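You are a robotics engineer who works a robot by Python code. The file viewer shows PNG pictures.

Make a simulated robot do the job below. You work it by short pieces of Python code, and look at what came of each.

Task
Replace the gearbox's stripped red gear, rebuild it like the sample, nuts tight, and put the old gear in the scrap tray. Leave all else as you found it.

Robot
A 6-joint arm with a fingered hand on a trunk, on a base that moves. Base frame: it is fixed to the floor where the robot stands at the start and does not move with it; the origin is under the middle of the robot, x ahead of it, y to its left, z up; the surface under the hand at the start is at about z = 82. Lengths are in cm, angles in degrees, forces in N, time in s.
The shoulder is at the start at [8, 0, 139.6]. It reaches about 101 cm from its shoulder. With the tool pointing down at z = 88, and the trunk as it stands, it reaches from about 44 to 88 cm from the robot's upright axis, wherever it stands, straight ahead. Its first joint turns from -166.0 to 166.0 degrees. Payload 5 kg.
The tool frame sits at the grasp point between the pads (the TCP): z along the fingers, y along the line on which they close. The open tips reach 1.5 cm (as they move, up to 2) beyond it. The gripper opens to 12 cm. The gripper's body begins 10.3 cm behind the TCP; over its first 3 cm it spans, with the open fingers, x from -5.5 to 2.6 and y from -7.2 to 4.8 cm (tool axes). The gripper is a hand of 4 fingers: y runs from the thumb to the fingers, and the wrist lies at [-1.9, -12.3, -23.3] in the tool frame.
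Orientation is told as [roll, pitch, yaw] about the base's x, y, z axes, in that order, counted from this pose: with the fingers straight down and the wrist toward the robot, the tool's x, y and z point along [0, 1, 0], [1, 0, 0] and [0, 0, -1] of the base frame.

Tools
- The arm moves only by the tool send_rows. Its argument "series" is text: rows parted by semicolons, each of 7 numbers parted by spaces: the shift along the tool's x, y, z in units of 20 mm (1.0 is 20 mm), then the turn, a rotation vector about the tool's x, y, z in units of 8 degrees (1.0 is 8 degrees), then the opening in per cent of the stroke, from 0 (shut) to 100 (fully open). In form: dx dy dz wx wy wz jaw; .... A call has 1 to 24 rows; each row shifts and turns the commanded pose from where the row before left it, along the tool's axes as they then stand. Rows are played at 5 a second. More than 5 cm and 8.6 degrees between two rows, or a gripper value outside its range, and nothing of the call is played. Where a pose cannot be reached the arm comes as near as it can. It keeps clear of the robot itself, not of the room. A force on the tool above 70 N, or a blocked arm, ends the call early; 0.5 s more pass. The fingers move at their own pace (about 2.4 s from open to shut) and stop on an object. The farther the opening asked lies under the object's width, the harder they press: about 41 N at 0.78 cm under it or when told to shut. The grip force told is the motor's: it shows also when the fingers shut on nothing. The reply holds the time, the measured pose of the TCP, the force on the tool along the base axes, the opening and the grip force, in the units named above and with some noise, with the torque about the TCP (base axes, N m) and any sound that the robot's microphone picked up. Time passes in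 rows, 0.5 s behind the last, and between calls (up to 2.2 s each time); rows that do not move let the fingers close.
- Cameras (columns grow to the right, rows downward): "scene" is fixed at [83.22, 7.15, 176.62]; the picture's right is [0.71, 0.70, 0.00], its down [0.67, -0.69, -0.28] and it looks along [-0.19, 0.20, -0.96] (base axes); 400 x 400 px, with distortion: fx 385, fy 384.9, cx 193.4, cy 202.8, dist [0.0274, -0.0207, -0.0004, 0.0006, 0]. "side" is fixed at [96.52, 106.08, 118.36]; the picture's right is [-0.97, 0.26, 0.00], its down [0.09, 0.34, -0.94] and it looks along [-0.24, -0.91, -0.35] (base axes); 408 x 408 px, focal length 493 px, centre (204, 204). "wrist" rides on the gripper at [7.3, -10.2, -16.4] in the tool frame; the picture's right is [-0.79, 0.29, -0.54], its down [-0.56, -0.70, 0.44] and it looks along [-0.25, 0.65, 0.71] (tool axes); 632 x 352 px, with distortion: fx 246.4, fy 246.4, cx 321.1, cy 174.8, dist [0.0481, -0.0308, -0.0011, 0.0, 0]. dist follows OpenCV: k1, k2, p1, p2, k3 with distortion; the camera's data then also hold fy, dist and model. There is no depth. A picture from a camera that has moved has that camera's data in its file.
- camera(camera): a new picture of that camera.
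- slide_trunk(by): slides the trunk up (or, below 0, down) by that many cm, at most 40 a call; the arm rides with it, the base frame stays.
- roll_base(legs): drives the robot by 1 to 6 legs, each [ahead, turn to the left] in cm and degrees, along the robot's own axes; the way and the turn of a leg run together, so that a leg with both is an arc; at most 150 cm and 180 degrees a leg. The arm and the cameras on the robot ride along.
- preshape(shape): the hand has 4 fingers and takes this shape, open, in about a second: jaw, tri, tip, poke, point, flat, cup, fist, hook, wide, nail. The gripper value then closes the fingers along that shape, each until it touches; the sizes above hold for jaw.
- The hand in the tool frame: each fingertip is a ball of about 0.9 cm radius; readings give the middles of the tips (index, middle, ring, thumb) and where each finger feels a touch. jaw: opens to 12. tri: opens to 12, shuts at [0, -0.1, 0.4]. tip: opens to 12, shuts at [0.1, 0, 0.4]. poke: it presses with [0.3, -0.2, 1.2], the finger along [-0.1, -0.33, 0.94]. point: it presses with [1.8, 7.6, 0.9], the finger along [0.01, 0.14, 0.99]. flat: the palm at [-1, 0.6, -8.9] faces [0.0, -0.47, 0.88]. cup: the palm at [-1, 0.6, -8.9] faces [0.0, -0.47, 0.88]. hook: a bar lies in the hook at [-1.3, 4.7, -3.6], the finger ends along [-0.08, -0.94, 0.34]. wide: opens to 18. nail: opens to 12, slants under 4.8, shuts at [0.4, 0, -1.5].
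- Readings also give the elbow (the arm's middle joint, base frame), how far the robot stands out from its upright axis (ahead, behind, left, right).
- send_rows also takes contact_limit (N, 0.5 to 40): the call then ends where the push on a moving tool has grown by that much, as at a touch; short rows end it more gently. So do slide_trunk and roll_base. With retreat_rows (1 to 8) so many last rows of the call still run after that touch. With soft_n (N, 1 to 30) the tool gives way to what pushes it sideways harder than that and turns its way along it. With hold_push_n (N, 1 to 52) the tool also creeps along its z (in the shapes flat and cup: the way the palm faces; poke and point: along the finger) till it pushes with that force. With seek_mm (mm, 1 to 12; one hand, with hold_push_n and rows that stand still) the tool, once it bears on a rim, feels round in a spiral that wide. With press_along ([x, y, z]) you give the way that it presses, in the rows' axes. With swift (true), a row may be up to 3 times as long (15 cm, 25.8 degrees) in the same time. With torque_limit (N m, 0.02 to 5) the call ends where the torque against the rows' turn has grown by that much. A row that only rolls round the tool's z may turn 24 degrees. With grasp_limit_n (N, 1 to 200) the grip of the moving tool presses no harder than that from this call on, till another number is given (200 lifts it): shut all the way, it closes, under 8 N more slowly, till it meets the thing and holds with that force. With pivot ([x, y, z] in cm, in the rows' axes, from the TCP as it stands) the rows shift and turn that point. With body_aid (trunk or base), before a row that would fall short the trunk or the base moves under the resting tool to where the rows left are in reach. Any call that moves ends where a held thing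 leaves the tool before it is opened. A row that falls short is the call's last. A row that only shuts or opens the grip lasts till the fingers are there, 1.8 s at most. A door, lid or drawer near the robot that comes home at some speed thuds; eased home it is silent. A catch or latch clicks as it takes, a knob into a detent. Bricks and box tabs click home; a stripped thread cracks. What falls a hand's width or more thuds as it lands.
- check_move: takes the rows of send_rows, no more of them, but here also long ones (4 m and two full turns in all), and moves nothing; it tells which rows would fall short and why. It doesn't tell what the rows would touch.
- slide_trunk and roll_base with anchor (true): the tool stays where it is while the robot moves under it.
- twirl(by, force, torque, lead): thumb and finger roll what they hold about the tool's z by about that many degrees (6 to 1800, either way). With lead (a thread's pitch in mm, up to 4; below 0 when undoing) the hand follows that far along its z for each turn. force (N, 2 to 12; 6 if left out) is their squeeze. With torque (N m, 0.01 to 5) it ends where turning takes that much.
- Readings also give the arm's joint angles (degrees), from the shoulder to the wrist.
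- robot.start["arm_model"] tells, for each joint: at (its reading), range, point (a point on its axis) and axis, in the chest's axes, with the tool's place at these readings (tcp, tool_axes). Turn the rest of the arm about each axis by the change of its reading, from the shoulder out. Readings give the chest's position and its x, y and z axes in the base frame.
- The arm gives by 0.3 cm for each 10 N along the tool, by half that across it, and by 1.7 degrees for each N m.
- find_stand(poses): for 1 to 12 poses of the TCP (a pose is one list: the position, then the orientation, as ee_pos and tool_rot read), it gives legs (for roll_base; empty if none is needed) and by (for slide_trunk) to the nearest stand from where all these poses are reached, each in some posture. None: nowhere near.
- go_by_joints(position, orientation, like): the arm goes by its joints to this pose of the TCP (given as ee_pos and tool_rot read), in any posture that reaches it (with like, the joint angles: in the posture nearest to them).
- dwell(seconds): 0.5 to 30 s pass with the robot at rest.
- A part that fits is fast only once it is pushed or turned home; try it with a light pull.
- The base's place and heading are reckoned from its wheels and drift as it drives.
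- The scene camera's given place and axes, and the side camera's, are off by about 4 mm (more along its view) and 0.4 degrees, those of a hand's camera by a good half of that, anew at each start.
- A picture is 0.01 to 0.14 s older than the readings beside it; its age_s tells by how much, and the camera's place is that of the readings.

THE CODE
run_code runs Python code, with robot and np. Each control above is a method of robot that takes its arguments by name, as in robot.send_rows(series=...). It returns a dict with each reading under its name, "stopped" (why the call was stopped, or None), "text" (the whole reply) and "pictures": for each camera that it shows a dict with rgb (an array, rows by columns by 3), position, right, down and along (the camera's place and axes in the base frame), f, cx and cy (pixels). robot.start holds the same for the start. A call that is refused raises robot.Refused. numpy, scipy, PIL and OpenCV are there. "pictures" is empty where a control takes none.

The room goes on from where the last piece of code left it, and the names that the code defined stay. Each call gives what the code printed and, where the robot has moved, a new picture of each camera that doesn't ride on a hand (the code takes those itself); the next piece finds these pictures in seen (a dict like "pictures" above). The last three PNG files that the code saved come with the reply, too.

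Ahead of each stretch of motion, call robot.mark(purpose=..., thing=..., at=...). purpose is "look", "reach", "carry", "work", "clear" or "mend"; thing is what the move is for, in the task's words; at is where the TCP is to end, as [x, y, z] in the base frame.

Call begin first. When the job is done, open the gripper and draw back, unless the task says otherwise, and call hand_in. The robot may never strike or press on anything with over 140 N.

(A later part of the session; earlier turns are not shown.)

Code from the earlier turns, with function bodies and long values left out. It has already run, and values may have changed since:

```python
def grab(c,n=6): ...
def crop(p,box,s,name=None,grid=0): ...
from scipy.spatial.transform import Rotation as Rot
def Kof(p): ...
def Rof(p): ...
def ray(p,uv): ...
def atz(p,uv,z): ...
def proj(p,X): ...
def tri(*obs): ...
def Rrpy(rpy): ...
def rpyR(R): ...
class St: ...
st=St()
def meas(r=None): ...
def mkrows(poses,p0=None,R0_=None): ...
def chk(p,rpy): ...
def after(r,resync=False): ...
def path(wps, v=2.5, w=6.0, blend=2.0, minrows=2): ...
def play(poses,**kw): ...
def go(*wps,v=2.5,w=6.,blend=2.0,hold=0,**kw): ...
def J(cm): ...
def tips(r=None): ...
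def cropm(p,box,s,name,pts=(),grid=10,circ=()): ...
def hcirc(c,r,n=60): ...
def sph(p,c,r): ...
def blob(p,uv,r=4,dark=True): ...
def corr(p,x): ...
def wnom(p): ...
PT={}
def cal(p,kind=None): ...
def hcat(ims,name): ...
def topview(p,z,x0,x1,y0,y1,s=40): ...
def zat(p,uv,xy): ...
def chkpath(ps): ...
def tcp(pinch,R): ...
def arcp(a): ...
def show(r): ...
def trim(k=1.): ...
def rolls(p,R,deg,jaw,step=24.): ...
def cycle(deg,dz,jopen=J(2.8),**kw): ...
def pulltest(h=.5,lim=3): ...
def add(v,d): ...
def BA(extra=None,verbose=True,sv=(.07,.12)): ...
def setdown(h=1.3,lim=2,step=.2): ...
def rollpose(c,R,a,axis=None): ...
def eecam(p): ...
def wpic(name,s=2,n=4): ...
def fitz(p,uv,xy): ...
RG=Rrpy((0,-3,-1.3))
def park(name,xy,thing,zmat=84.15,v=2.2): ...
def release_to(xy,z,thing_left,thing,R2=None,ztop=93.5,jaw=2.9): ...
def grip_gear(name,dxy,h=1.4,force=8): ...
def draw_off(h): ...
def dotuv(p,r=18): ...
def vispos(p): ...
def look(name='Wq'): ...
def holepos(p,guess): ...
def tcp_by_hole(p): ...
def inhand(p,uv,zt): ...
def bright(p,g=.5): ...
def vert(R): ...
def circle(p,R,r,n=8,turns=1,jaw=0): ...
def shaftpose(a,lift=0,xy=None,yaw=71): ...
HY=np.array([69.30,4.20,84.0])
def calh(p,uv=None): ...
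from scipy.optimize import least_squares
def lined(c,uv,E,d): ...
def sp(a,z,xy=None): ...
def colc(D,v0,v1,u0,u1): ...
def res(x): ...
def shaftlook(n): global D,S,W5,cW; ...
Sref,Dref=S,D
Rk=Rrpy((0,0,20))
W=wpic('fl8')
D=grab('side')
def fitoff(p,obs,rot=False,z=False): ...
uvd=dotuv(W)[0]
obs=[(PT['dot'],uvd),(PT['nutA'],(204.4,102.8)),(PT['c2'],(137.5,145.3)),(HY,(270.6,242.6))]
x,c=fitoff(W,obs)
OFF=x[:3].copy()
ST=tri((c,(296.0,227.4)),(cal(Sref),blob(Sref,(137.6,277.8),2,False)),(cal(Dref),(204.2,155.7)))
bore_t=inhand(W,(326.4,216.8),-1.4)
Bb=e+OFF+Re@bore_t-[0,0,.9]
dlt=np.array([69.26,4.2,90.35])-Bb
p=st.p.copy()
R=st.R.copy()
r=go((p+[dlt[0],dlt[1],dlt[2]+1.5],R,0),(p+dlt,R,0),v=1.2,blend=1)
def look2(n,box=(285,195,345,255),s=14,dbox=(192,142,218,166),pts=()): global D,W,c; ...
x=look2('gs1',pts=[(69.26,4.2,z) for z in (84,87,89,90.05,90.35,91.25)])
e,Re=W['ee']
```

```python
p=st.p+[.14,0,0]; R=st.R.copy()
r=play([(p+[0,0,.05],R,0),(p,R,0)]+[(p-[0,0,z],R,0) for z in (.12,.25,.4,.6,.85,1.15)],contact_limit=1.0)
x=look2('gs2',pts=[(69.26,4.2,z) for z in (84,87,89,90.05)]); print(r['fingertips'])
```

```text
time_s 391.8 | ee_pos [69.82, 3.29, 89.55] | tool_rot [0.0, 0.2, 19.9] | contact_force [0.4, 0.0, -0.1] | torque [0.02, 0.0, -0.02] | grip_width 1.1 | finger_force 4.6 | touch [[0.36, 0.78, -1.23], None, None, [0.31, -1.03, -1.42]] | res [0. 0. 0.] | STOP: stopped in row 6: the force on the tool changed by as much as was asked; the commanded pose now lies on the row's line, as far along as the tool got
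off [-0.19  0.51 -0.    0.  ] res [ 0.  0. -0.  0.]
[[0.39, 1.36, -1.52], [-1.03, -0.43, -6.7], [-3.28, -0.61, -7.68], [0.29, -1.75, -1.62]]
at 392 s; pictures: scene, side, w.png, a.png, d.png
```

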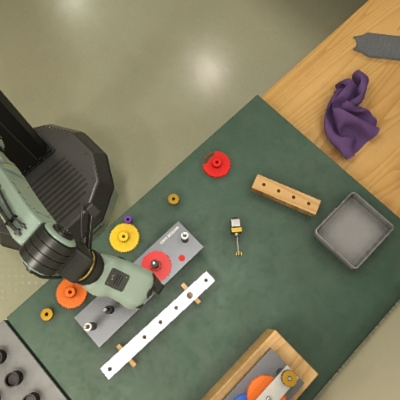

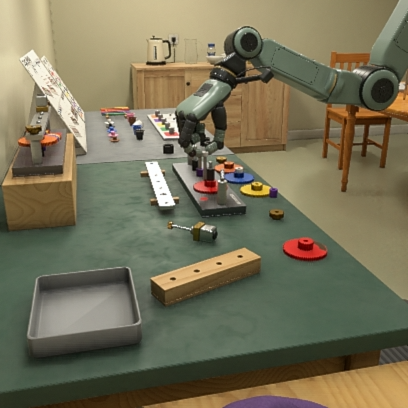

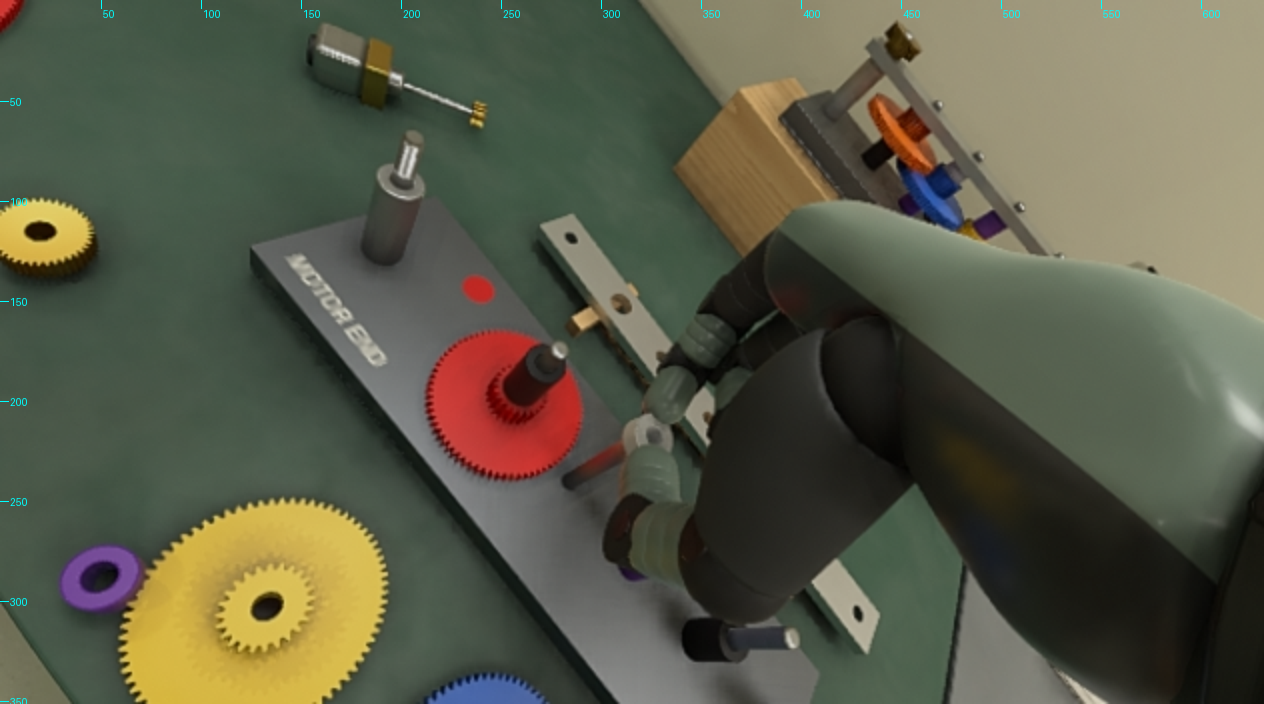

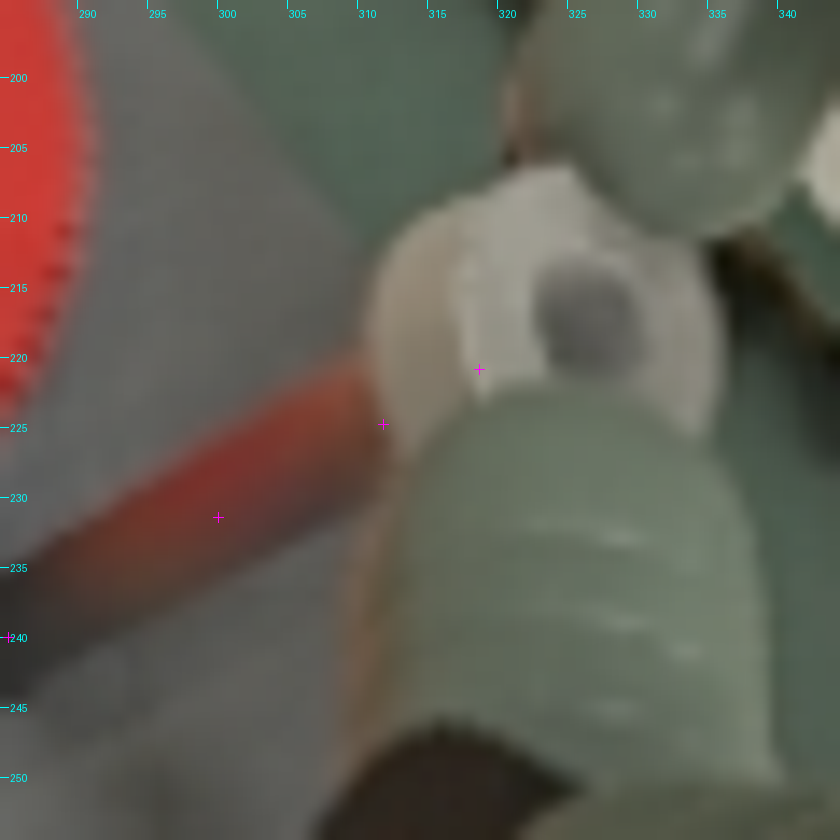

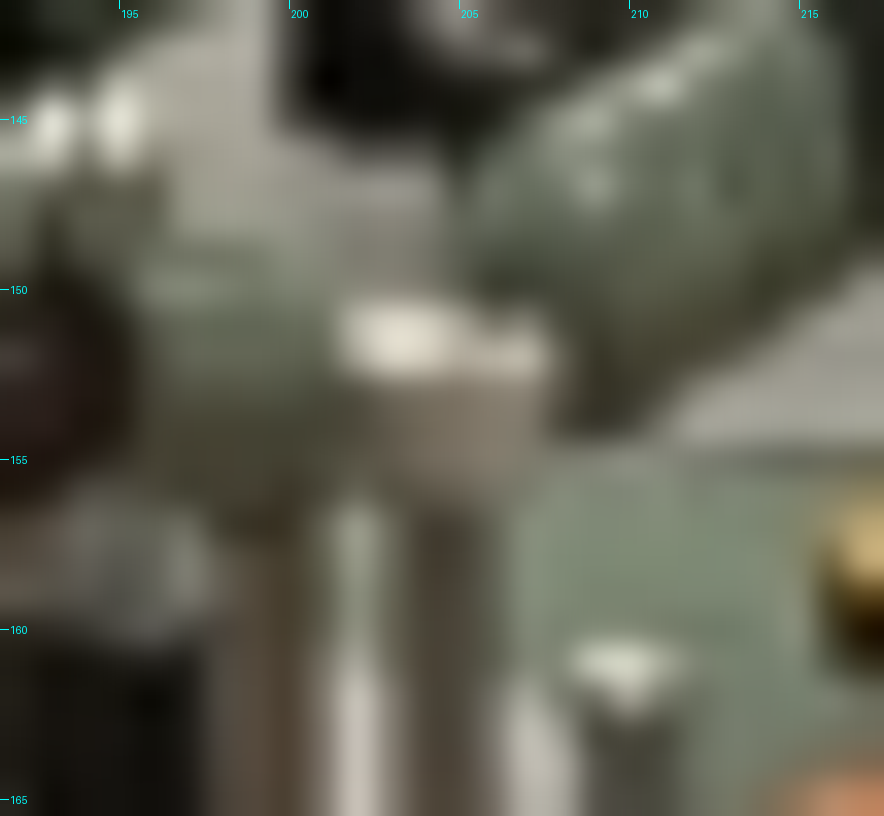

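```python
p=st.p+[-.15,.13,0]; R=Rk.copy(); st.R=Rk.copy()
r=play([(st.p+[-.05,.04,.14],R,0),(p+[0,0,.14],R,0)])
p=st.p.copy()
r=play([(p,R,0)]*3+circle(p,R,.13,8,1)+[(p,R,0)]*2,hold_push_n=1.0)
x=look2('gs3',pts=[(69.26,4.2,z) for z in (84,87,89,90.05)]); print(r['fingertips'])
```

```text
time_s 392.5 | ee_pos [69.75, 3.65, 89.71] | tool_rot [0.0, 0.2, 19.9] | contact_force [-0.2, 0.0, 0.2] | torque [-0.07, 0.02, 0.0] | grip_width 1.11 | finger_force 4.8 | touch [[0.38, 0.66, -1.2], None, None, [0.39, -0.95, -1.37]] | res [0.08 0.23 0.02] | STOP: None
time_s 395.6 | ee_pos [69.68, 3.47, 89.63] | tool_rot [0.0, 0.2, 19.9] | contact_force [-0.6, -0.2, 0.7] | mean force [-0.23, 0.23, 1.46] | torque [0.01, 0.0, 0.02] | grip_width 1.15 | finger_force 5.4 | touch [[0.48, 0.68, -1.36], None, None, [0.42, -0.99, -1.55]] | res [0. 0. 0.] | STOP: None
off [-0.26  0.52 -0.    0.  ] res [ 0. -0. -0.  0.]
[[0.39, 1.36, -1.52], [-1.03, -0.43, -6.7], [-3.28, -0.61, -7.68], [0.29, -1.71, -1.79]]
at 396 s; pictures: scene, side, w.png, a.png, d.png
```

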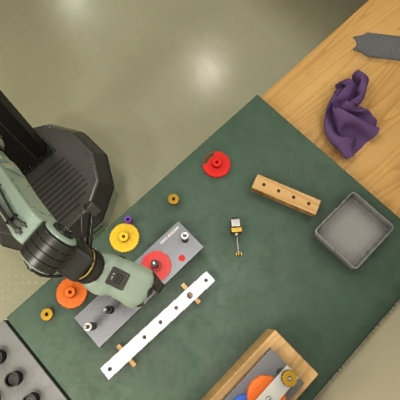

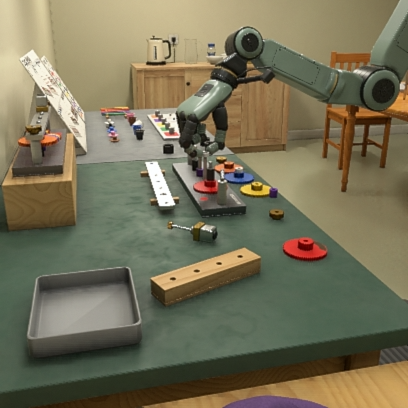

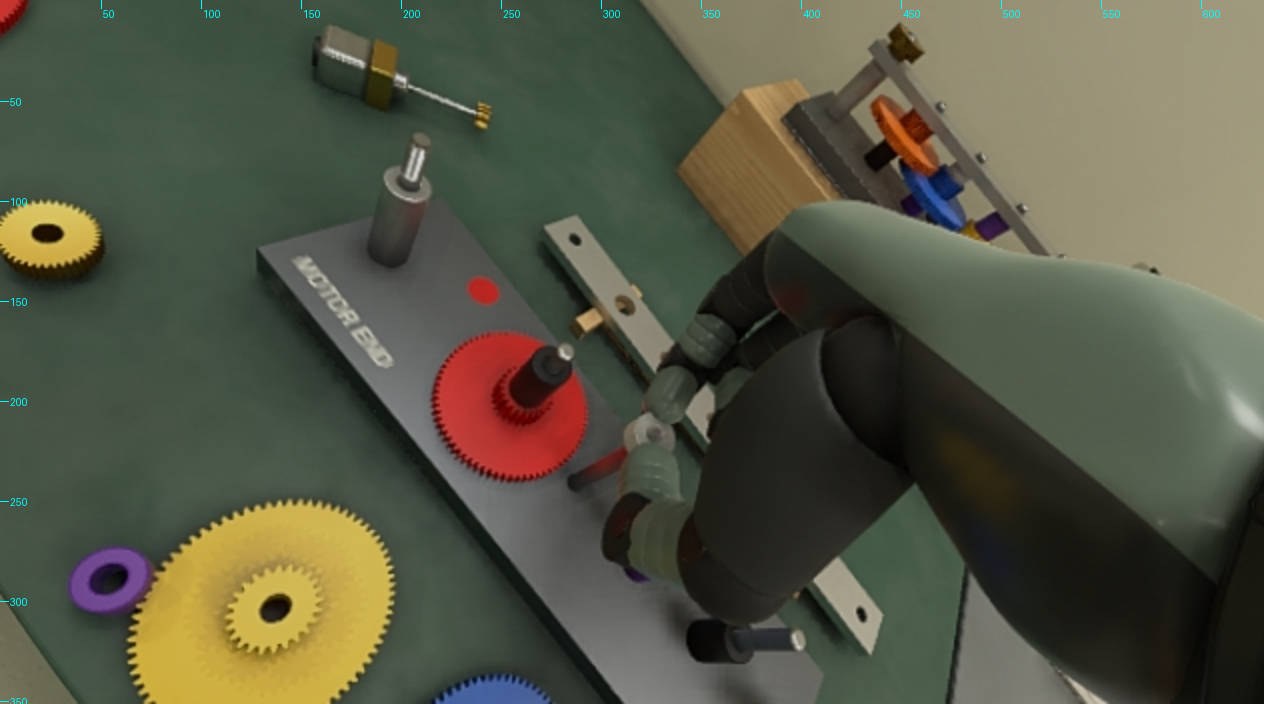

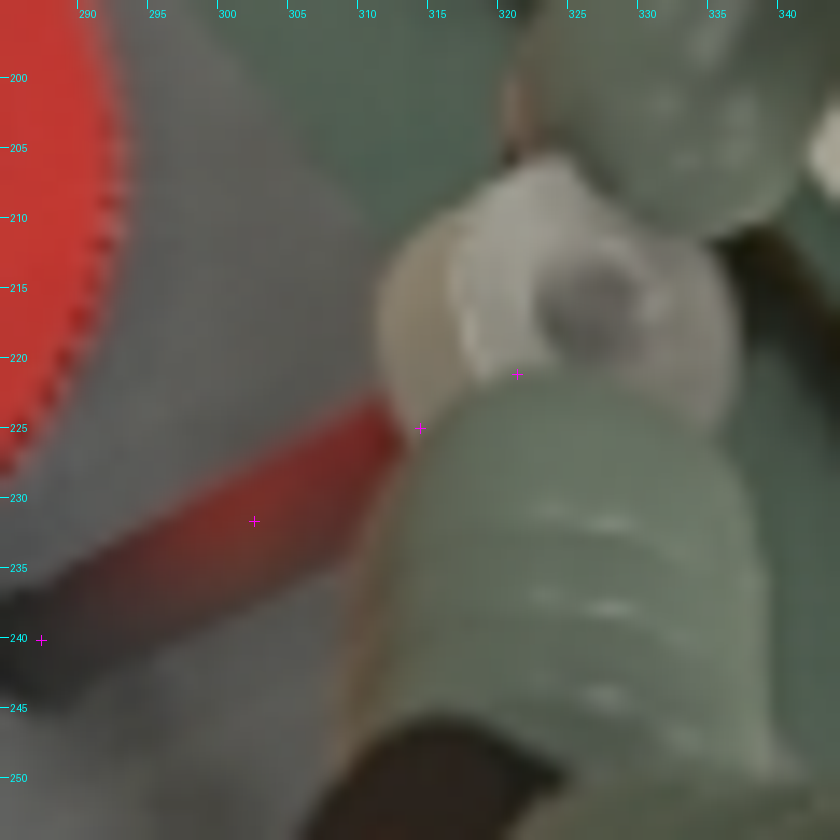

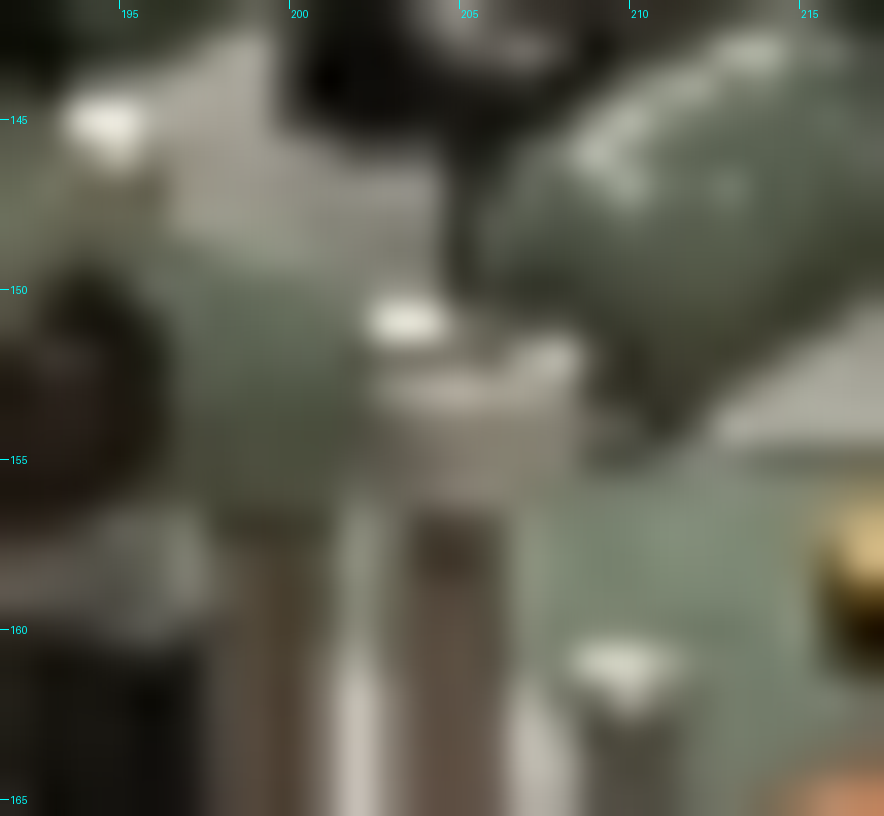

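```python
p=st.p.copy(); R=Rk.copy(); st.R=Rk.copy()
r=play([(p+[0,0,.17],R,0),(p+[-.03,-.11,.22],R,0),(p+[-.03,-.11,.22],R,0)])
x=look2('gs4',pts=[(69.26,4.2,z) for z in (84,87,89,90.05)]); print(r['fingertips'])
```

```text
time_s 396.2 | ee_pos [69.66, 3.53, 89.65] | tool_rot [0.0, 0.2, 19.9] | contact_force [-0.1, -0.9, 0.5] | torque [0.02, -0.01, 0.01] | grip_width 1.13 | finger_force 4.7 | touch [[0.38, 0.65, -1.27], None, None, [0.42, -0.99, -1.38]] | res [ 0.01  0.17 -0.2 ] | STOP: None
off [-0.25  0.41 -0.    0.  ] res [ 0. -0. -0.  0.]
[[0.39, 1.36, -1.52], [-1.03, -0.43, -6.7], [-3.28, -0.61, -7.68], [0.29, -1.71, -1.79]]
at 396 s; pictures: scene, side, w.png, a.png, d.png
```

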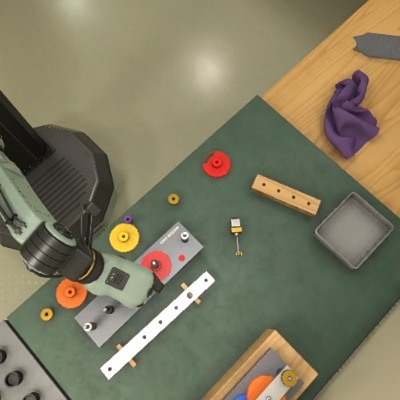

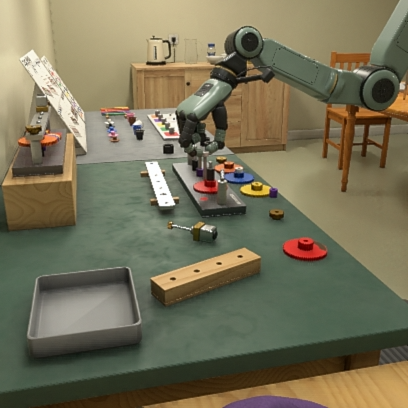

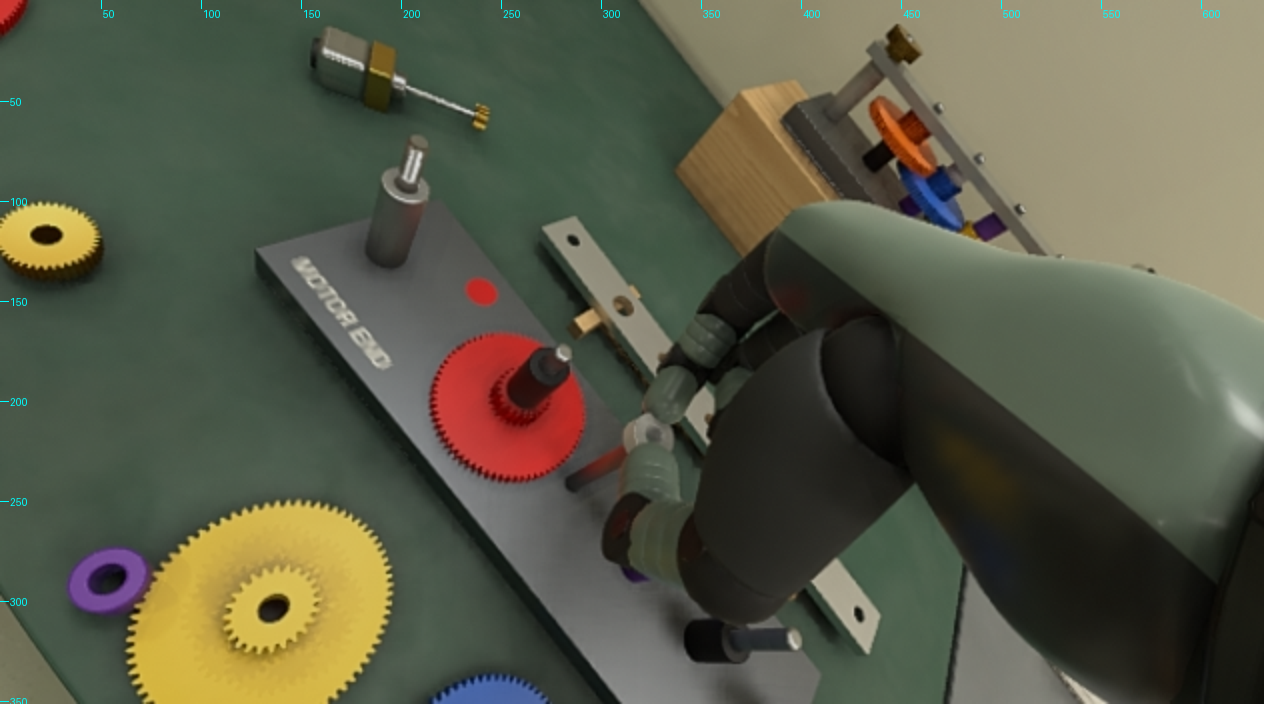

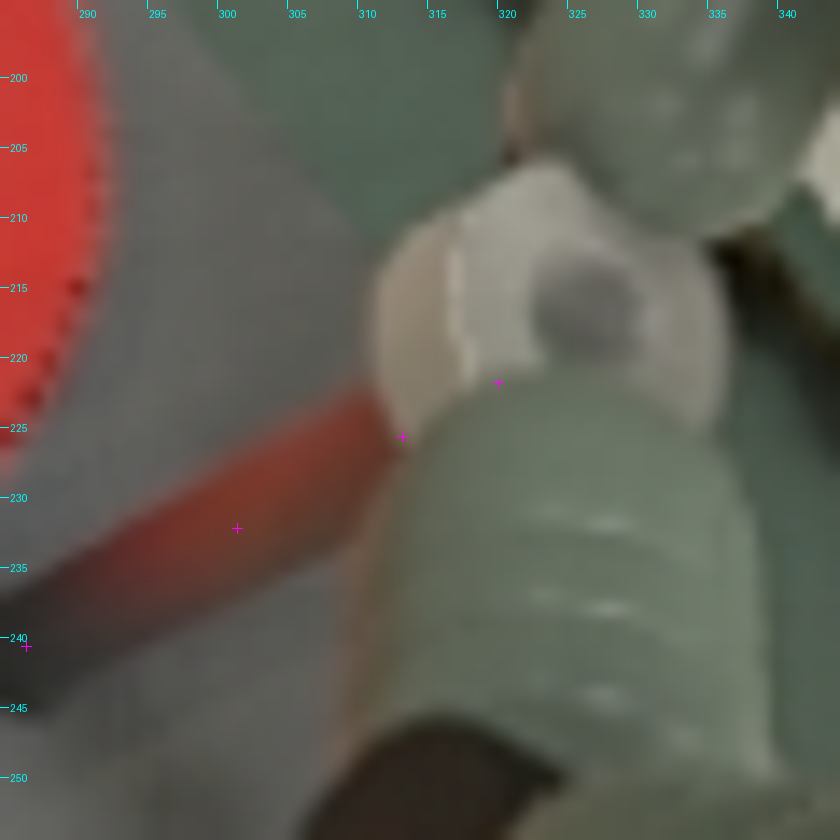

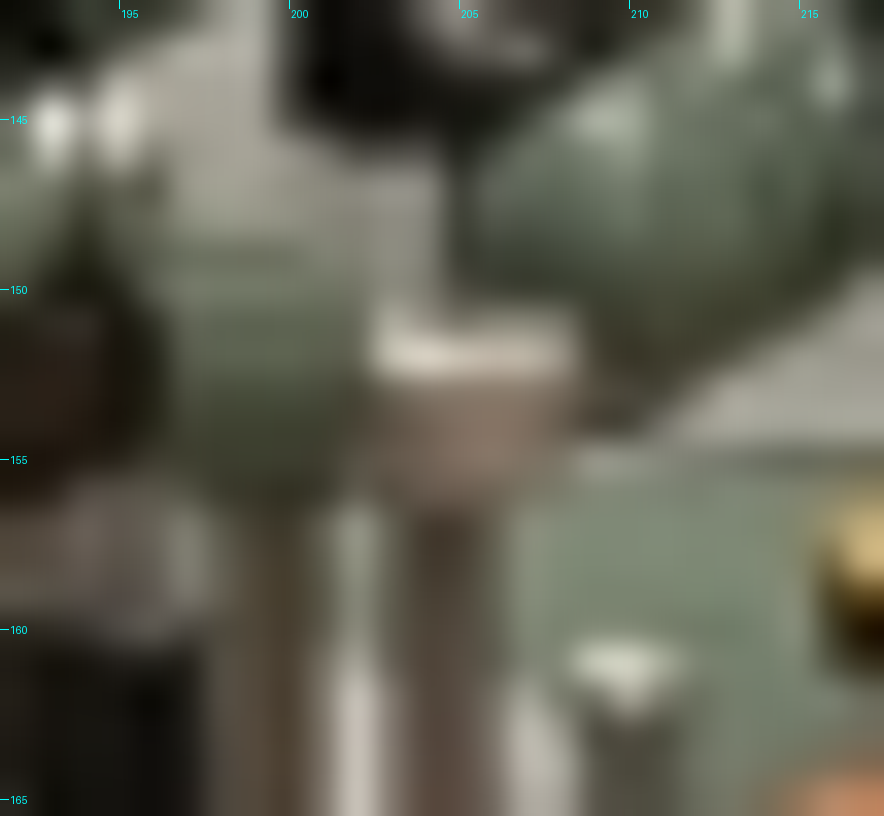

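```python
p=st.p+[0,-.06,0]; R=Rk.copy()
r=play([(p,R,0)]*5,hold_push_n=1.0)
if meas()[0][2]>89.25:
    p=st.p.copy(); st.R=Rk.copy()
    r=play(circle(p,R,.27,10,1.5)+[(p,R,0)]*2,hold_push_n=1.0)
x=look2('gs5',pts=[(69.26,4.2,z) for z in (84,87,89,90.05)]); print(r['fingertips'])
```

```text
time_s 397.5 | ee_pos [69.76, 3.43, 89.46] | tool_rot [0.0, 0.2, 19.9] | contact_force [0.7, -0.8, 0.1] | mean force [-0.05, -0.06, -0.41] | torque [0.0, 0.01, 0.01] | grip_width 1.13 | finger_force 5.3 | touch [[0.49, 0.66, -1.32], None, None, [0.43, -1.06, -1.38]] | res [0. 0. 0.] | STOP: None
time_s 401.3 | ee_pos [69.67, 3.4, 88.69] | tool_rot [0.0, 0.2, 19.9] | contact_force [-0.1, 0.2, 1.0] | mean force [0.28, -0.03, -0.1] | torque [0.03, 0.0, 0.03] | grip_width 1.13 | finger_force 4.9 | touch [[0.21, 0.68, -1.2], None, None, [0.42, -1.1, -1.4]] | res [0. 0. 0.] | STOP: None
off [-0.09  0.55 -0.    0.  ] res [-0.  0. -0.  0.]
[[0.52, 1.31, -1.54], [-1.03, -0.43, -6.7], [-3.28, -0.61, -7.68], [0.25, -1.85, -1.73]]
at 401 s; pictures: scene, side, w.png, a.png, d.png
```

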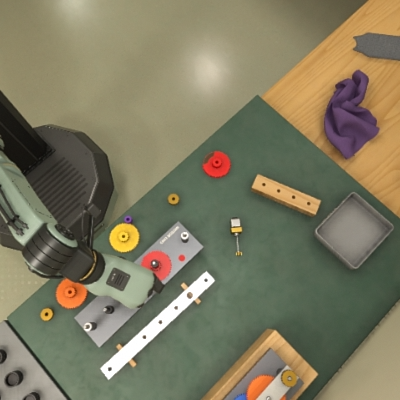

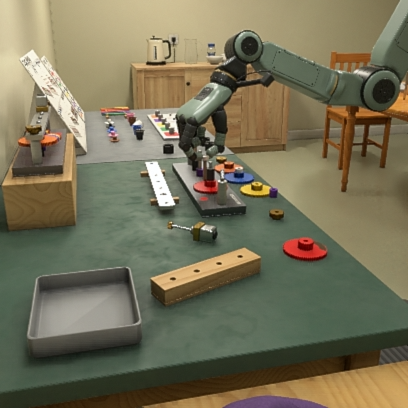

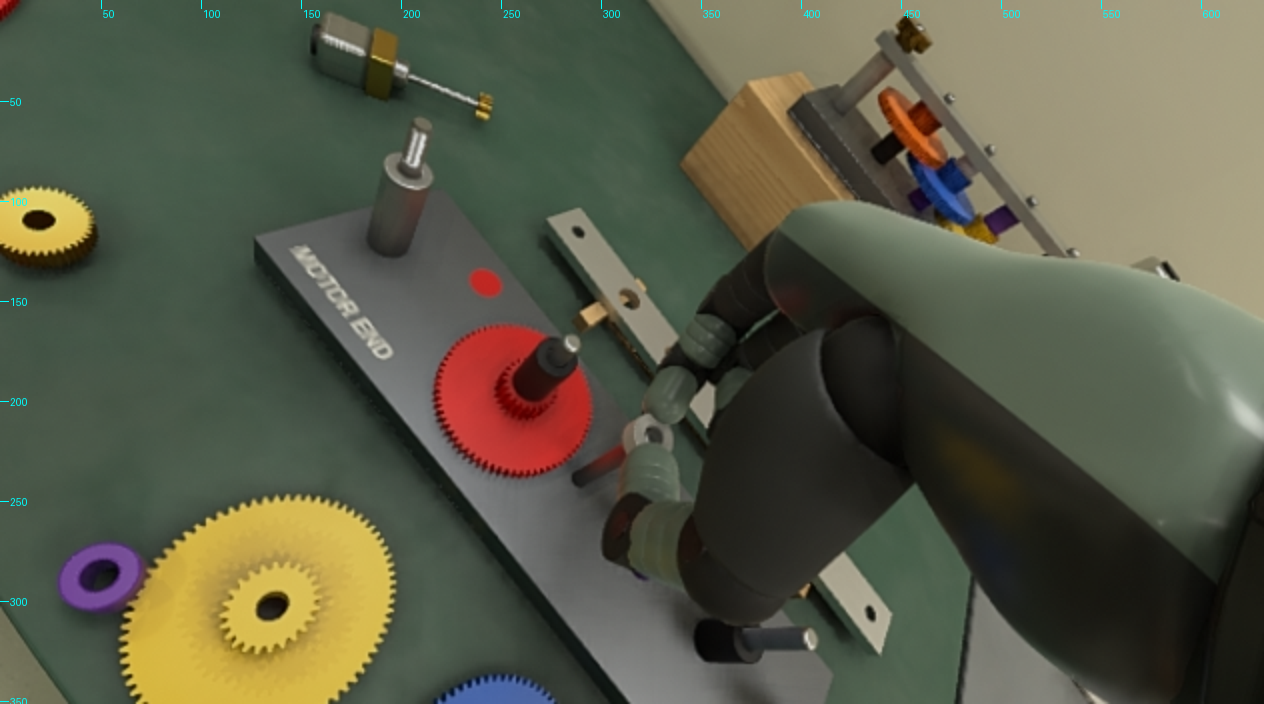

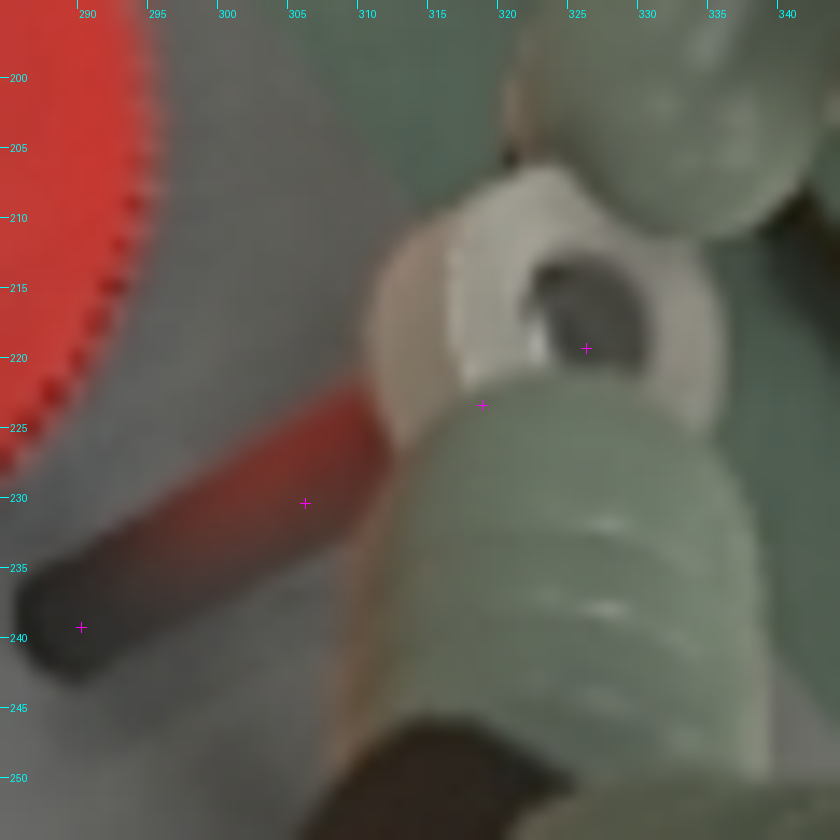

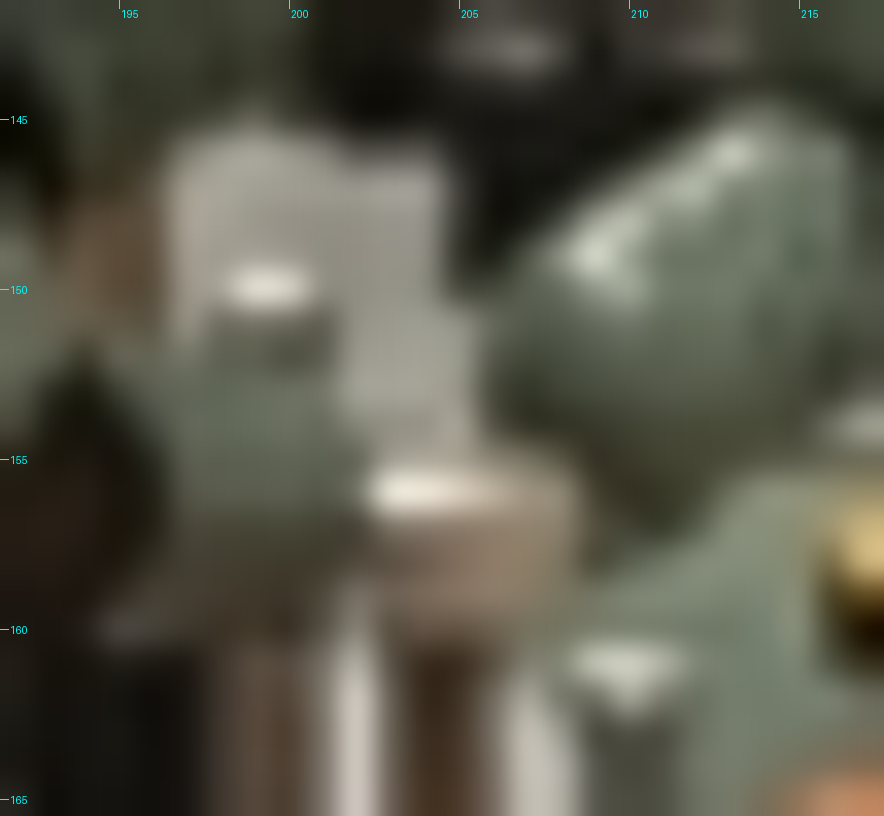

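```python
p=st.p.copy(); R=Rk.copy(); st.R=Rk.copy(); piv=np.array([.43,-.11,0]); ax0=p+R@piv
ps=[]
for dz,yw in ((.3,20),(.8,22),(1.4,26),(2.0,31),(2.6,35),(3.1,38),(3.5,38),(3.8,38)):
    Q=Rrpy((0,0,yw)); ps.append((ax0-Q@piv-[0,0,dz],Q,0))
r=play(ps,contact_limit=2)
x=look2('gs6',box=(270,170,370,260),s=9,dbox=(188,152,222,186)); print(r['fingertips'])
```

```text
time_s 403.5 | ee_pos [69.87, 3.52, 84.91] | tool_rot [0.3, 0.2, 37.8] | contact_force [-0.7, 0.0, 0.5] | torque [0.01, 0.01, 0.01] | grip_width 1.13 | finger_force 4.7 | touch [[0.32, 0.66, -1.17], None, None, [0.39, -1.0, -1.44]] | res [0.1  0.02 0.02] | STOP: None
off [-0.3   0.47 -0.   -0.  ] res [ 0. -0. -0. -0.]
[[0.52, 1.31, -1.54], [-1.03, -0.43, -6.7], [-3.28, -0.61, -7.68], [0.25, -1.85, -1.73]]
at 403 s; pictures: scene, side, w.png, a.png, d.png
```

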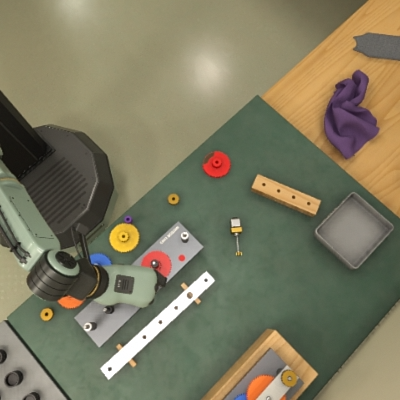

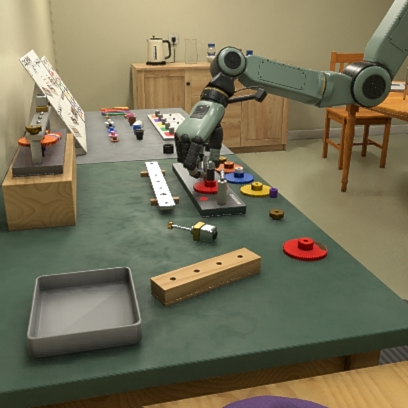

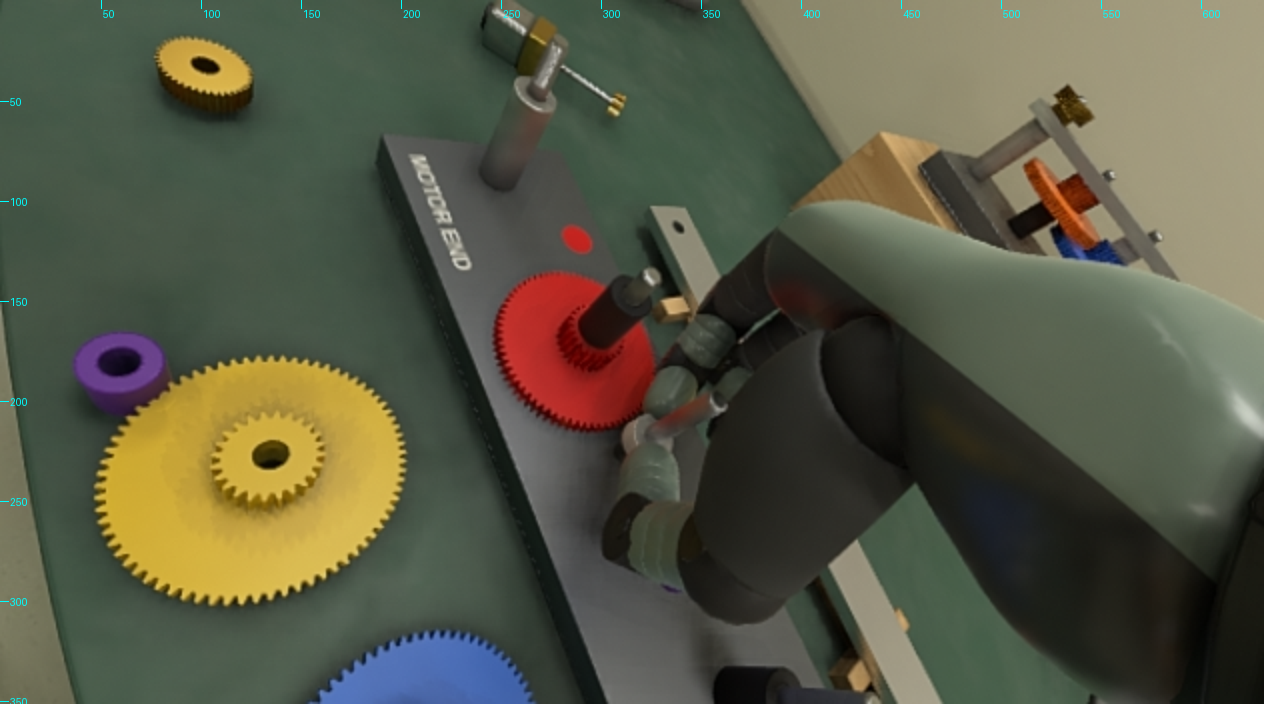

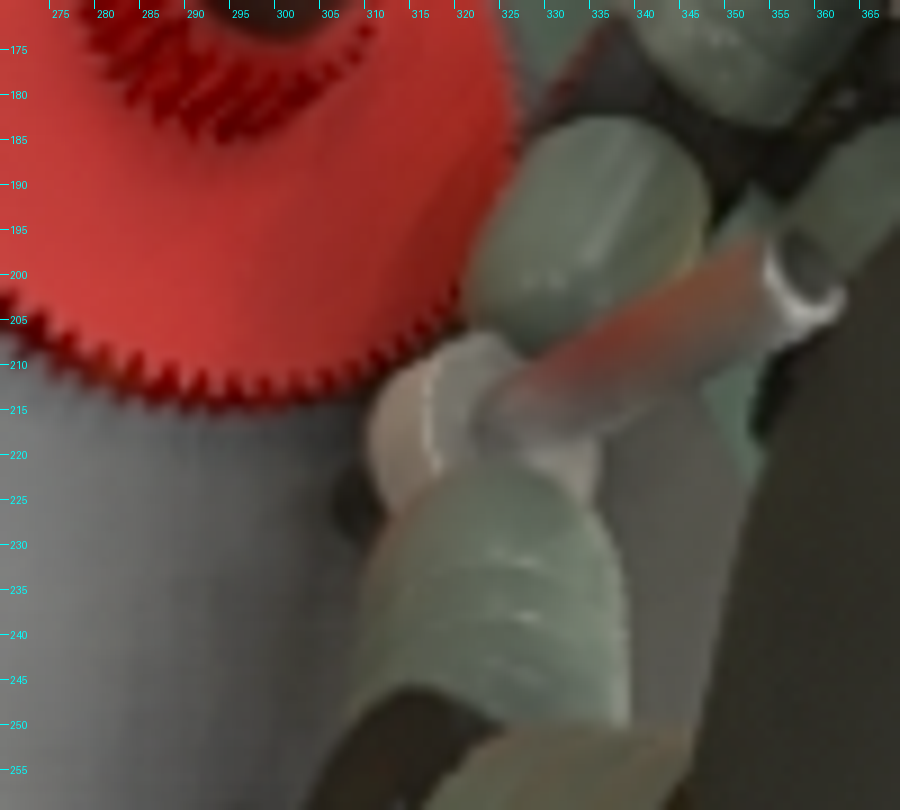

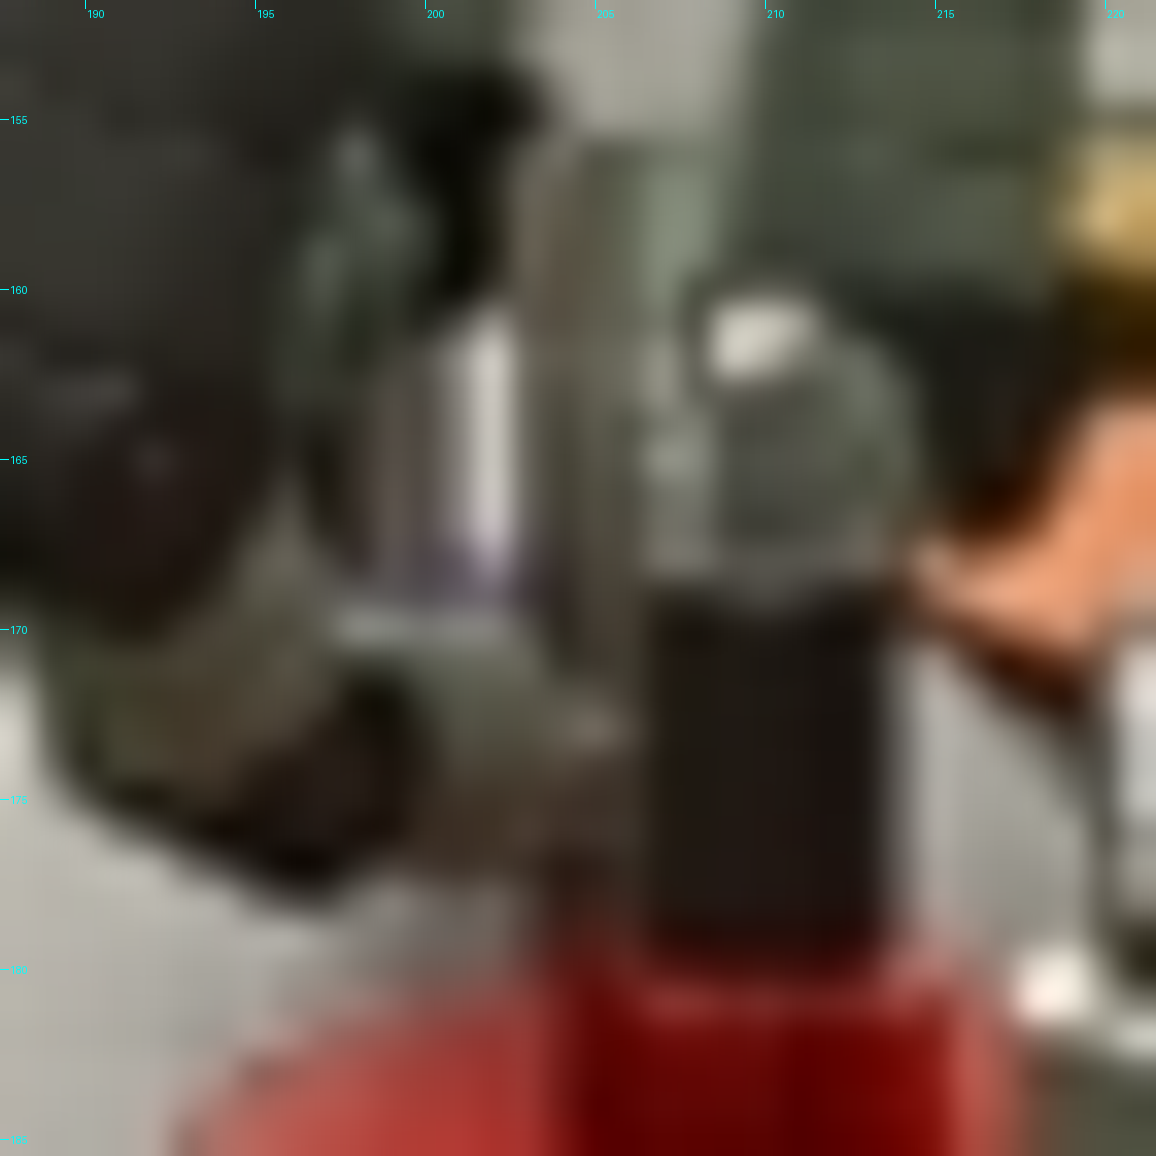

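```python
OFF=np.array([-.2,.47,0]); cS=cal(Sref)
YG=atz(cS,blob(Sref,(123,236),3),83.95); PS=atz(cS,blob(Sref,(127.4,218.7),2),83.9); print('yellow',YG,'purple',PS,'by wrist',atz(c,blob(W,(135.5,227.5),14),83.95))
p,R=st.p.copy(),st.R.copy(); sx=-.2*R[:,0]
robot.mark(purpose='clear',thing='grey spacer',at=[70,3.4,92])
play([(p,R,J(2.7))])
hub_t=np.array([.13,.1,.3]); g=YG-OFF-RG@hub_t
robot.mark(purpose='reach',thing='yellow gear',at=[float(g[0]),float(g[1]),84.3])
r=go((p+sx+[0,0,1.5],R),(np.r_[(p+sx)[:2],92.6],R),((g[0]+2,g[1]-1,93),(0,-3,8)),((g[0],g[1],91.5),RG),v=2.3,w=6,blend=1.5)
after(robot.preshape(shape='tri')); st.jaw=100
W=wpic('y0'); S=grab('scene'); D=grab('side')
crop(S,(100,240,190,330),10,'s.png',10); crop(D,(180,130,260,200),12,'d.png',10)
```

```text
yellow [58.40205146  8.35502509 83.95      ] purple [55.95614343 12.03193927 83.9       ] by wrist [58.29624306  8.36372612 83.95      ]
time_s 405.0 | ee_pos [69.87, 3.52, 84.94] | tool_rot [0.3, 0.2, 37.7] | contact_force [0.4, 0.2, 0.2] | mean force [-0.02, -0.02, 0.03] | torque [-0.01, 0.0, -0.01] | grip_width 2.69 | finger_force 0.1 | res [0.1  0.02 0.05] | STOP: None
time_s 407.9 | ee_pos [58.52, 7.82, 91.54] | tool_rot [-0.2, -2.6, -1.7] | contact_force [0.0, 0.2, -0.1] | torque [0.03, 0.02, 0.0] | grip_width 2.71 | finger_force 0.1 | res [0.04 0.06 0.04] | STOP: None
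time_s 408.8 | ee_pos [58.53, 7.81, 91.54] | tool_rot [-0.3, -2.8, -1.5] | contact_force [-0.3, 0.2, 0.0] | torque [0.0, 0.03, 0.01] | grip_width 11.51 | finger_force 0.0 | res [0.05 0.05 0.04] | STOP: None
at 409 s; pictures: scene, side, w.png, s.png, d.png
```

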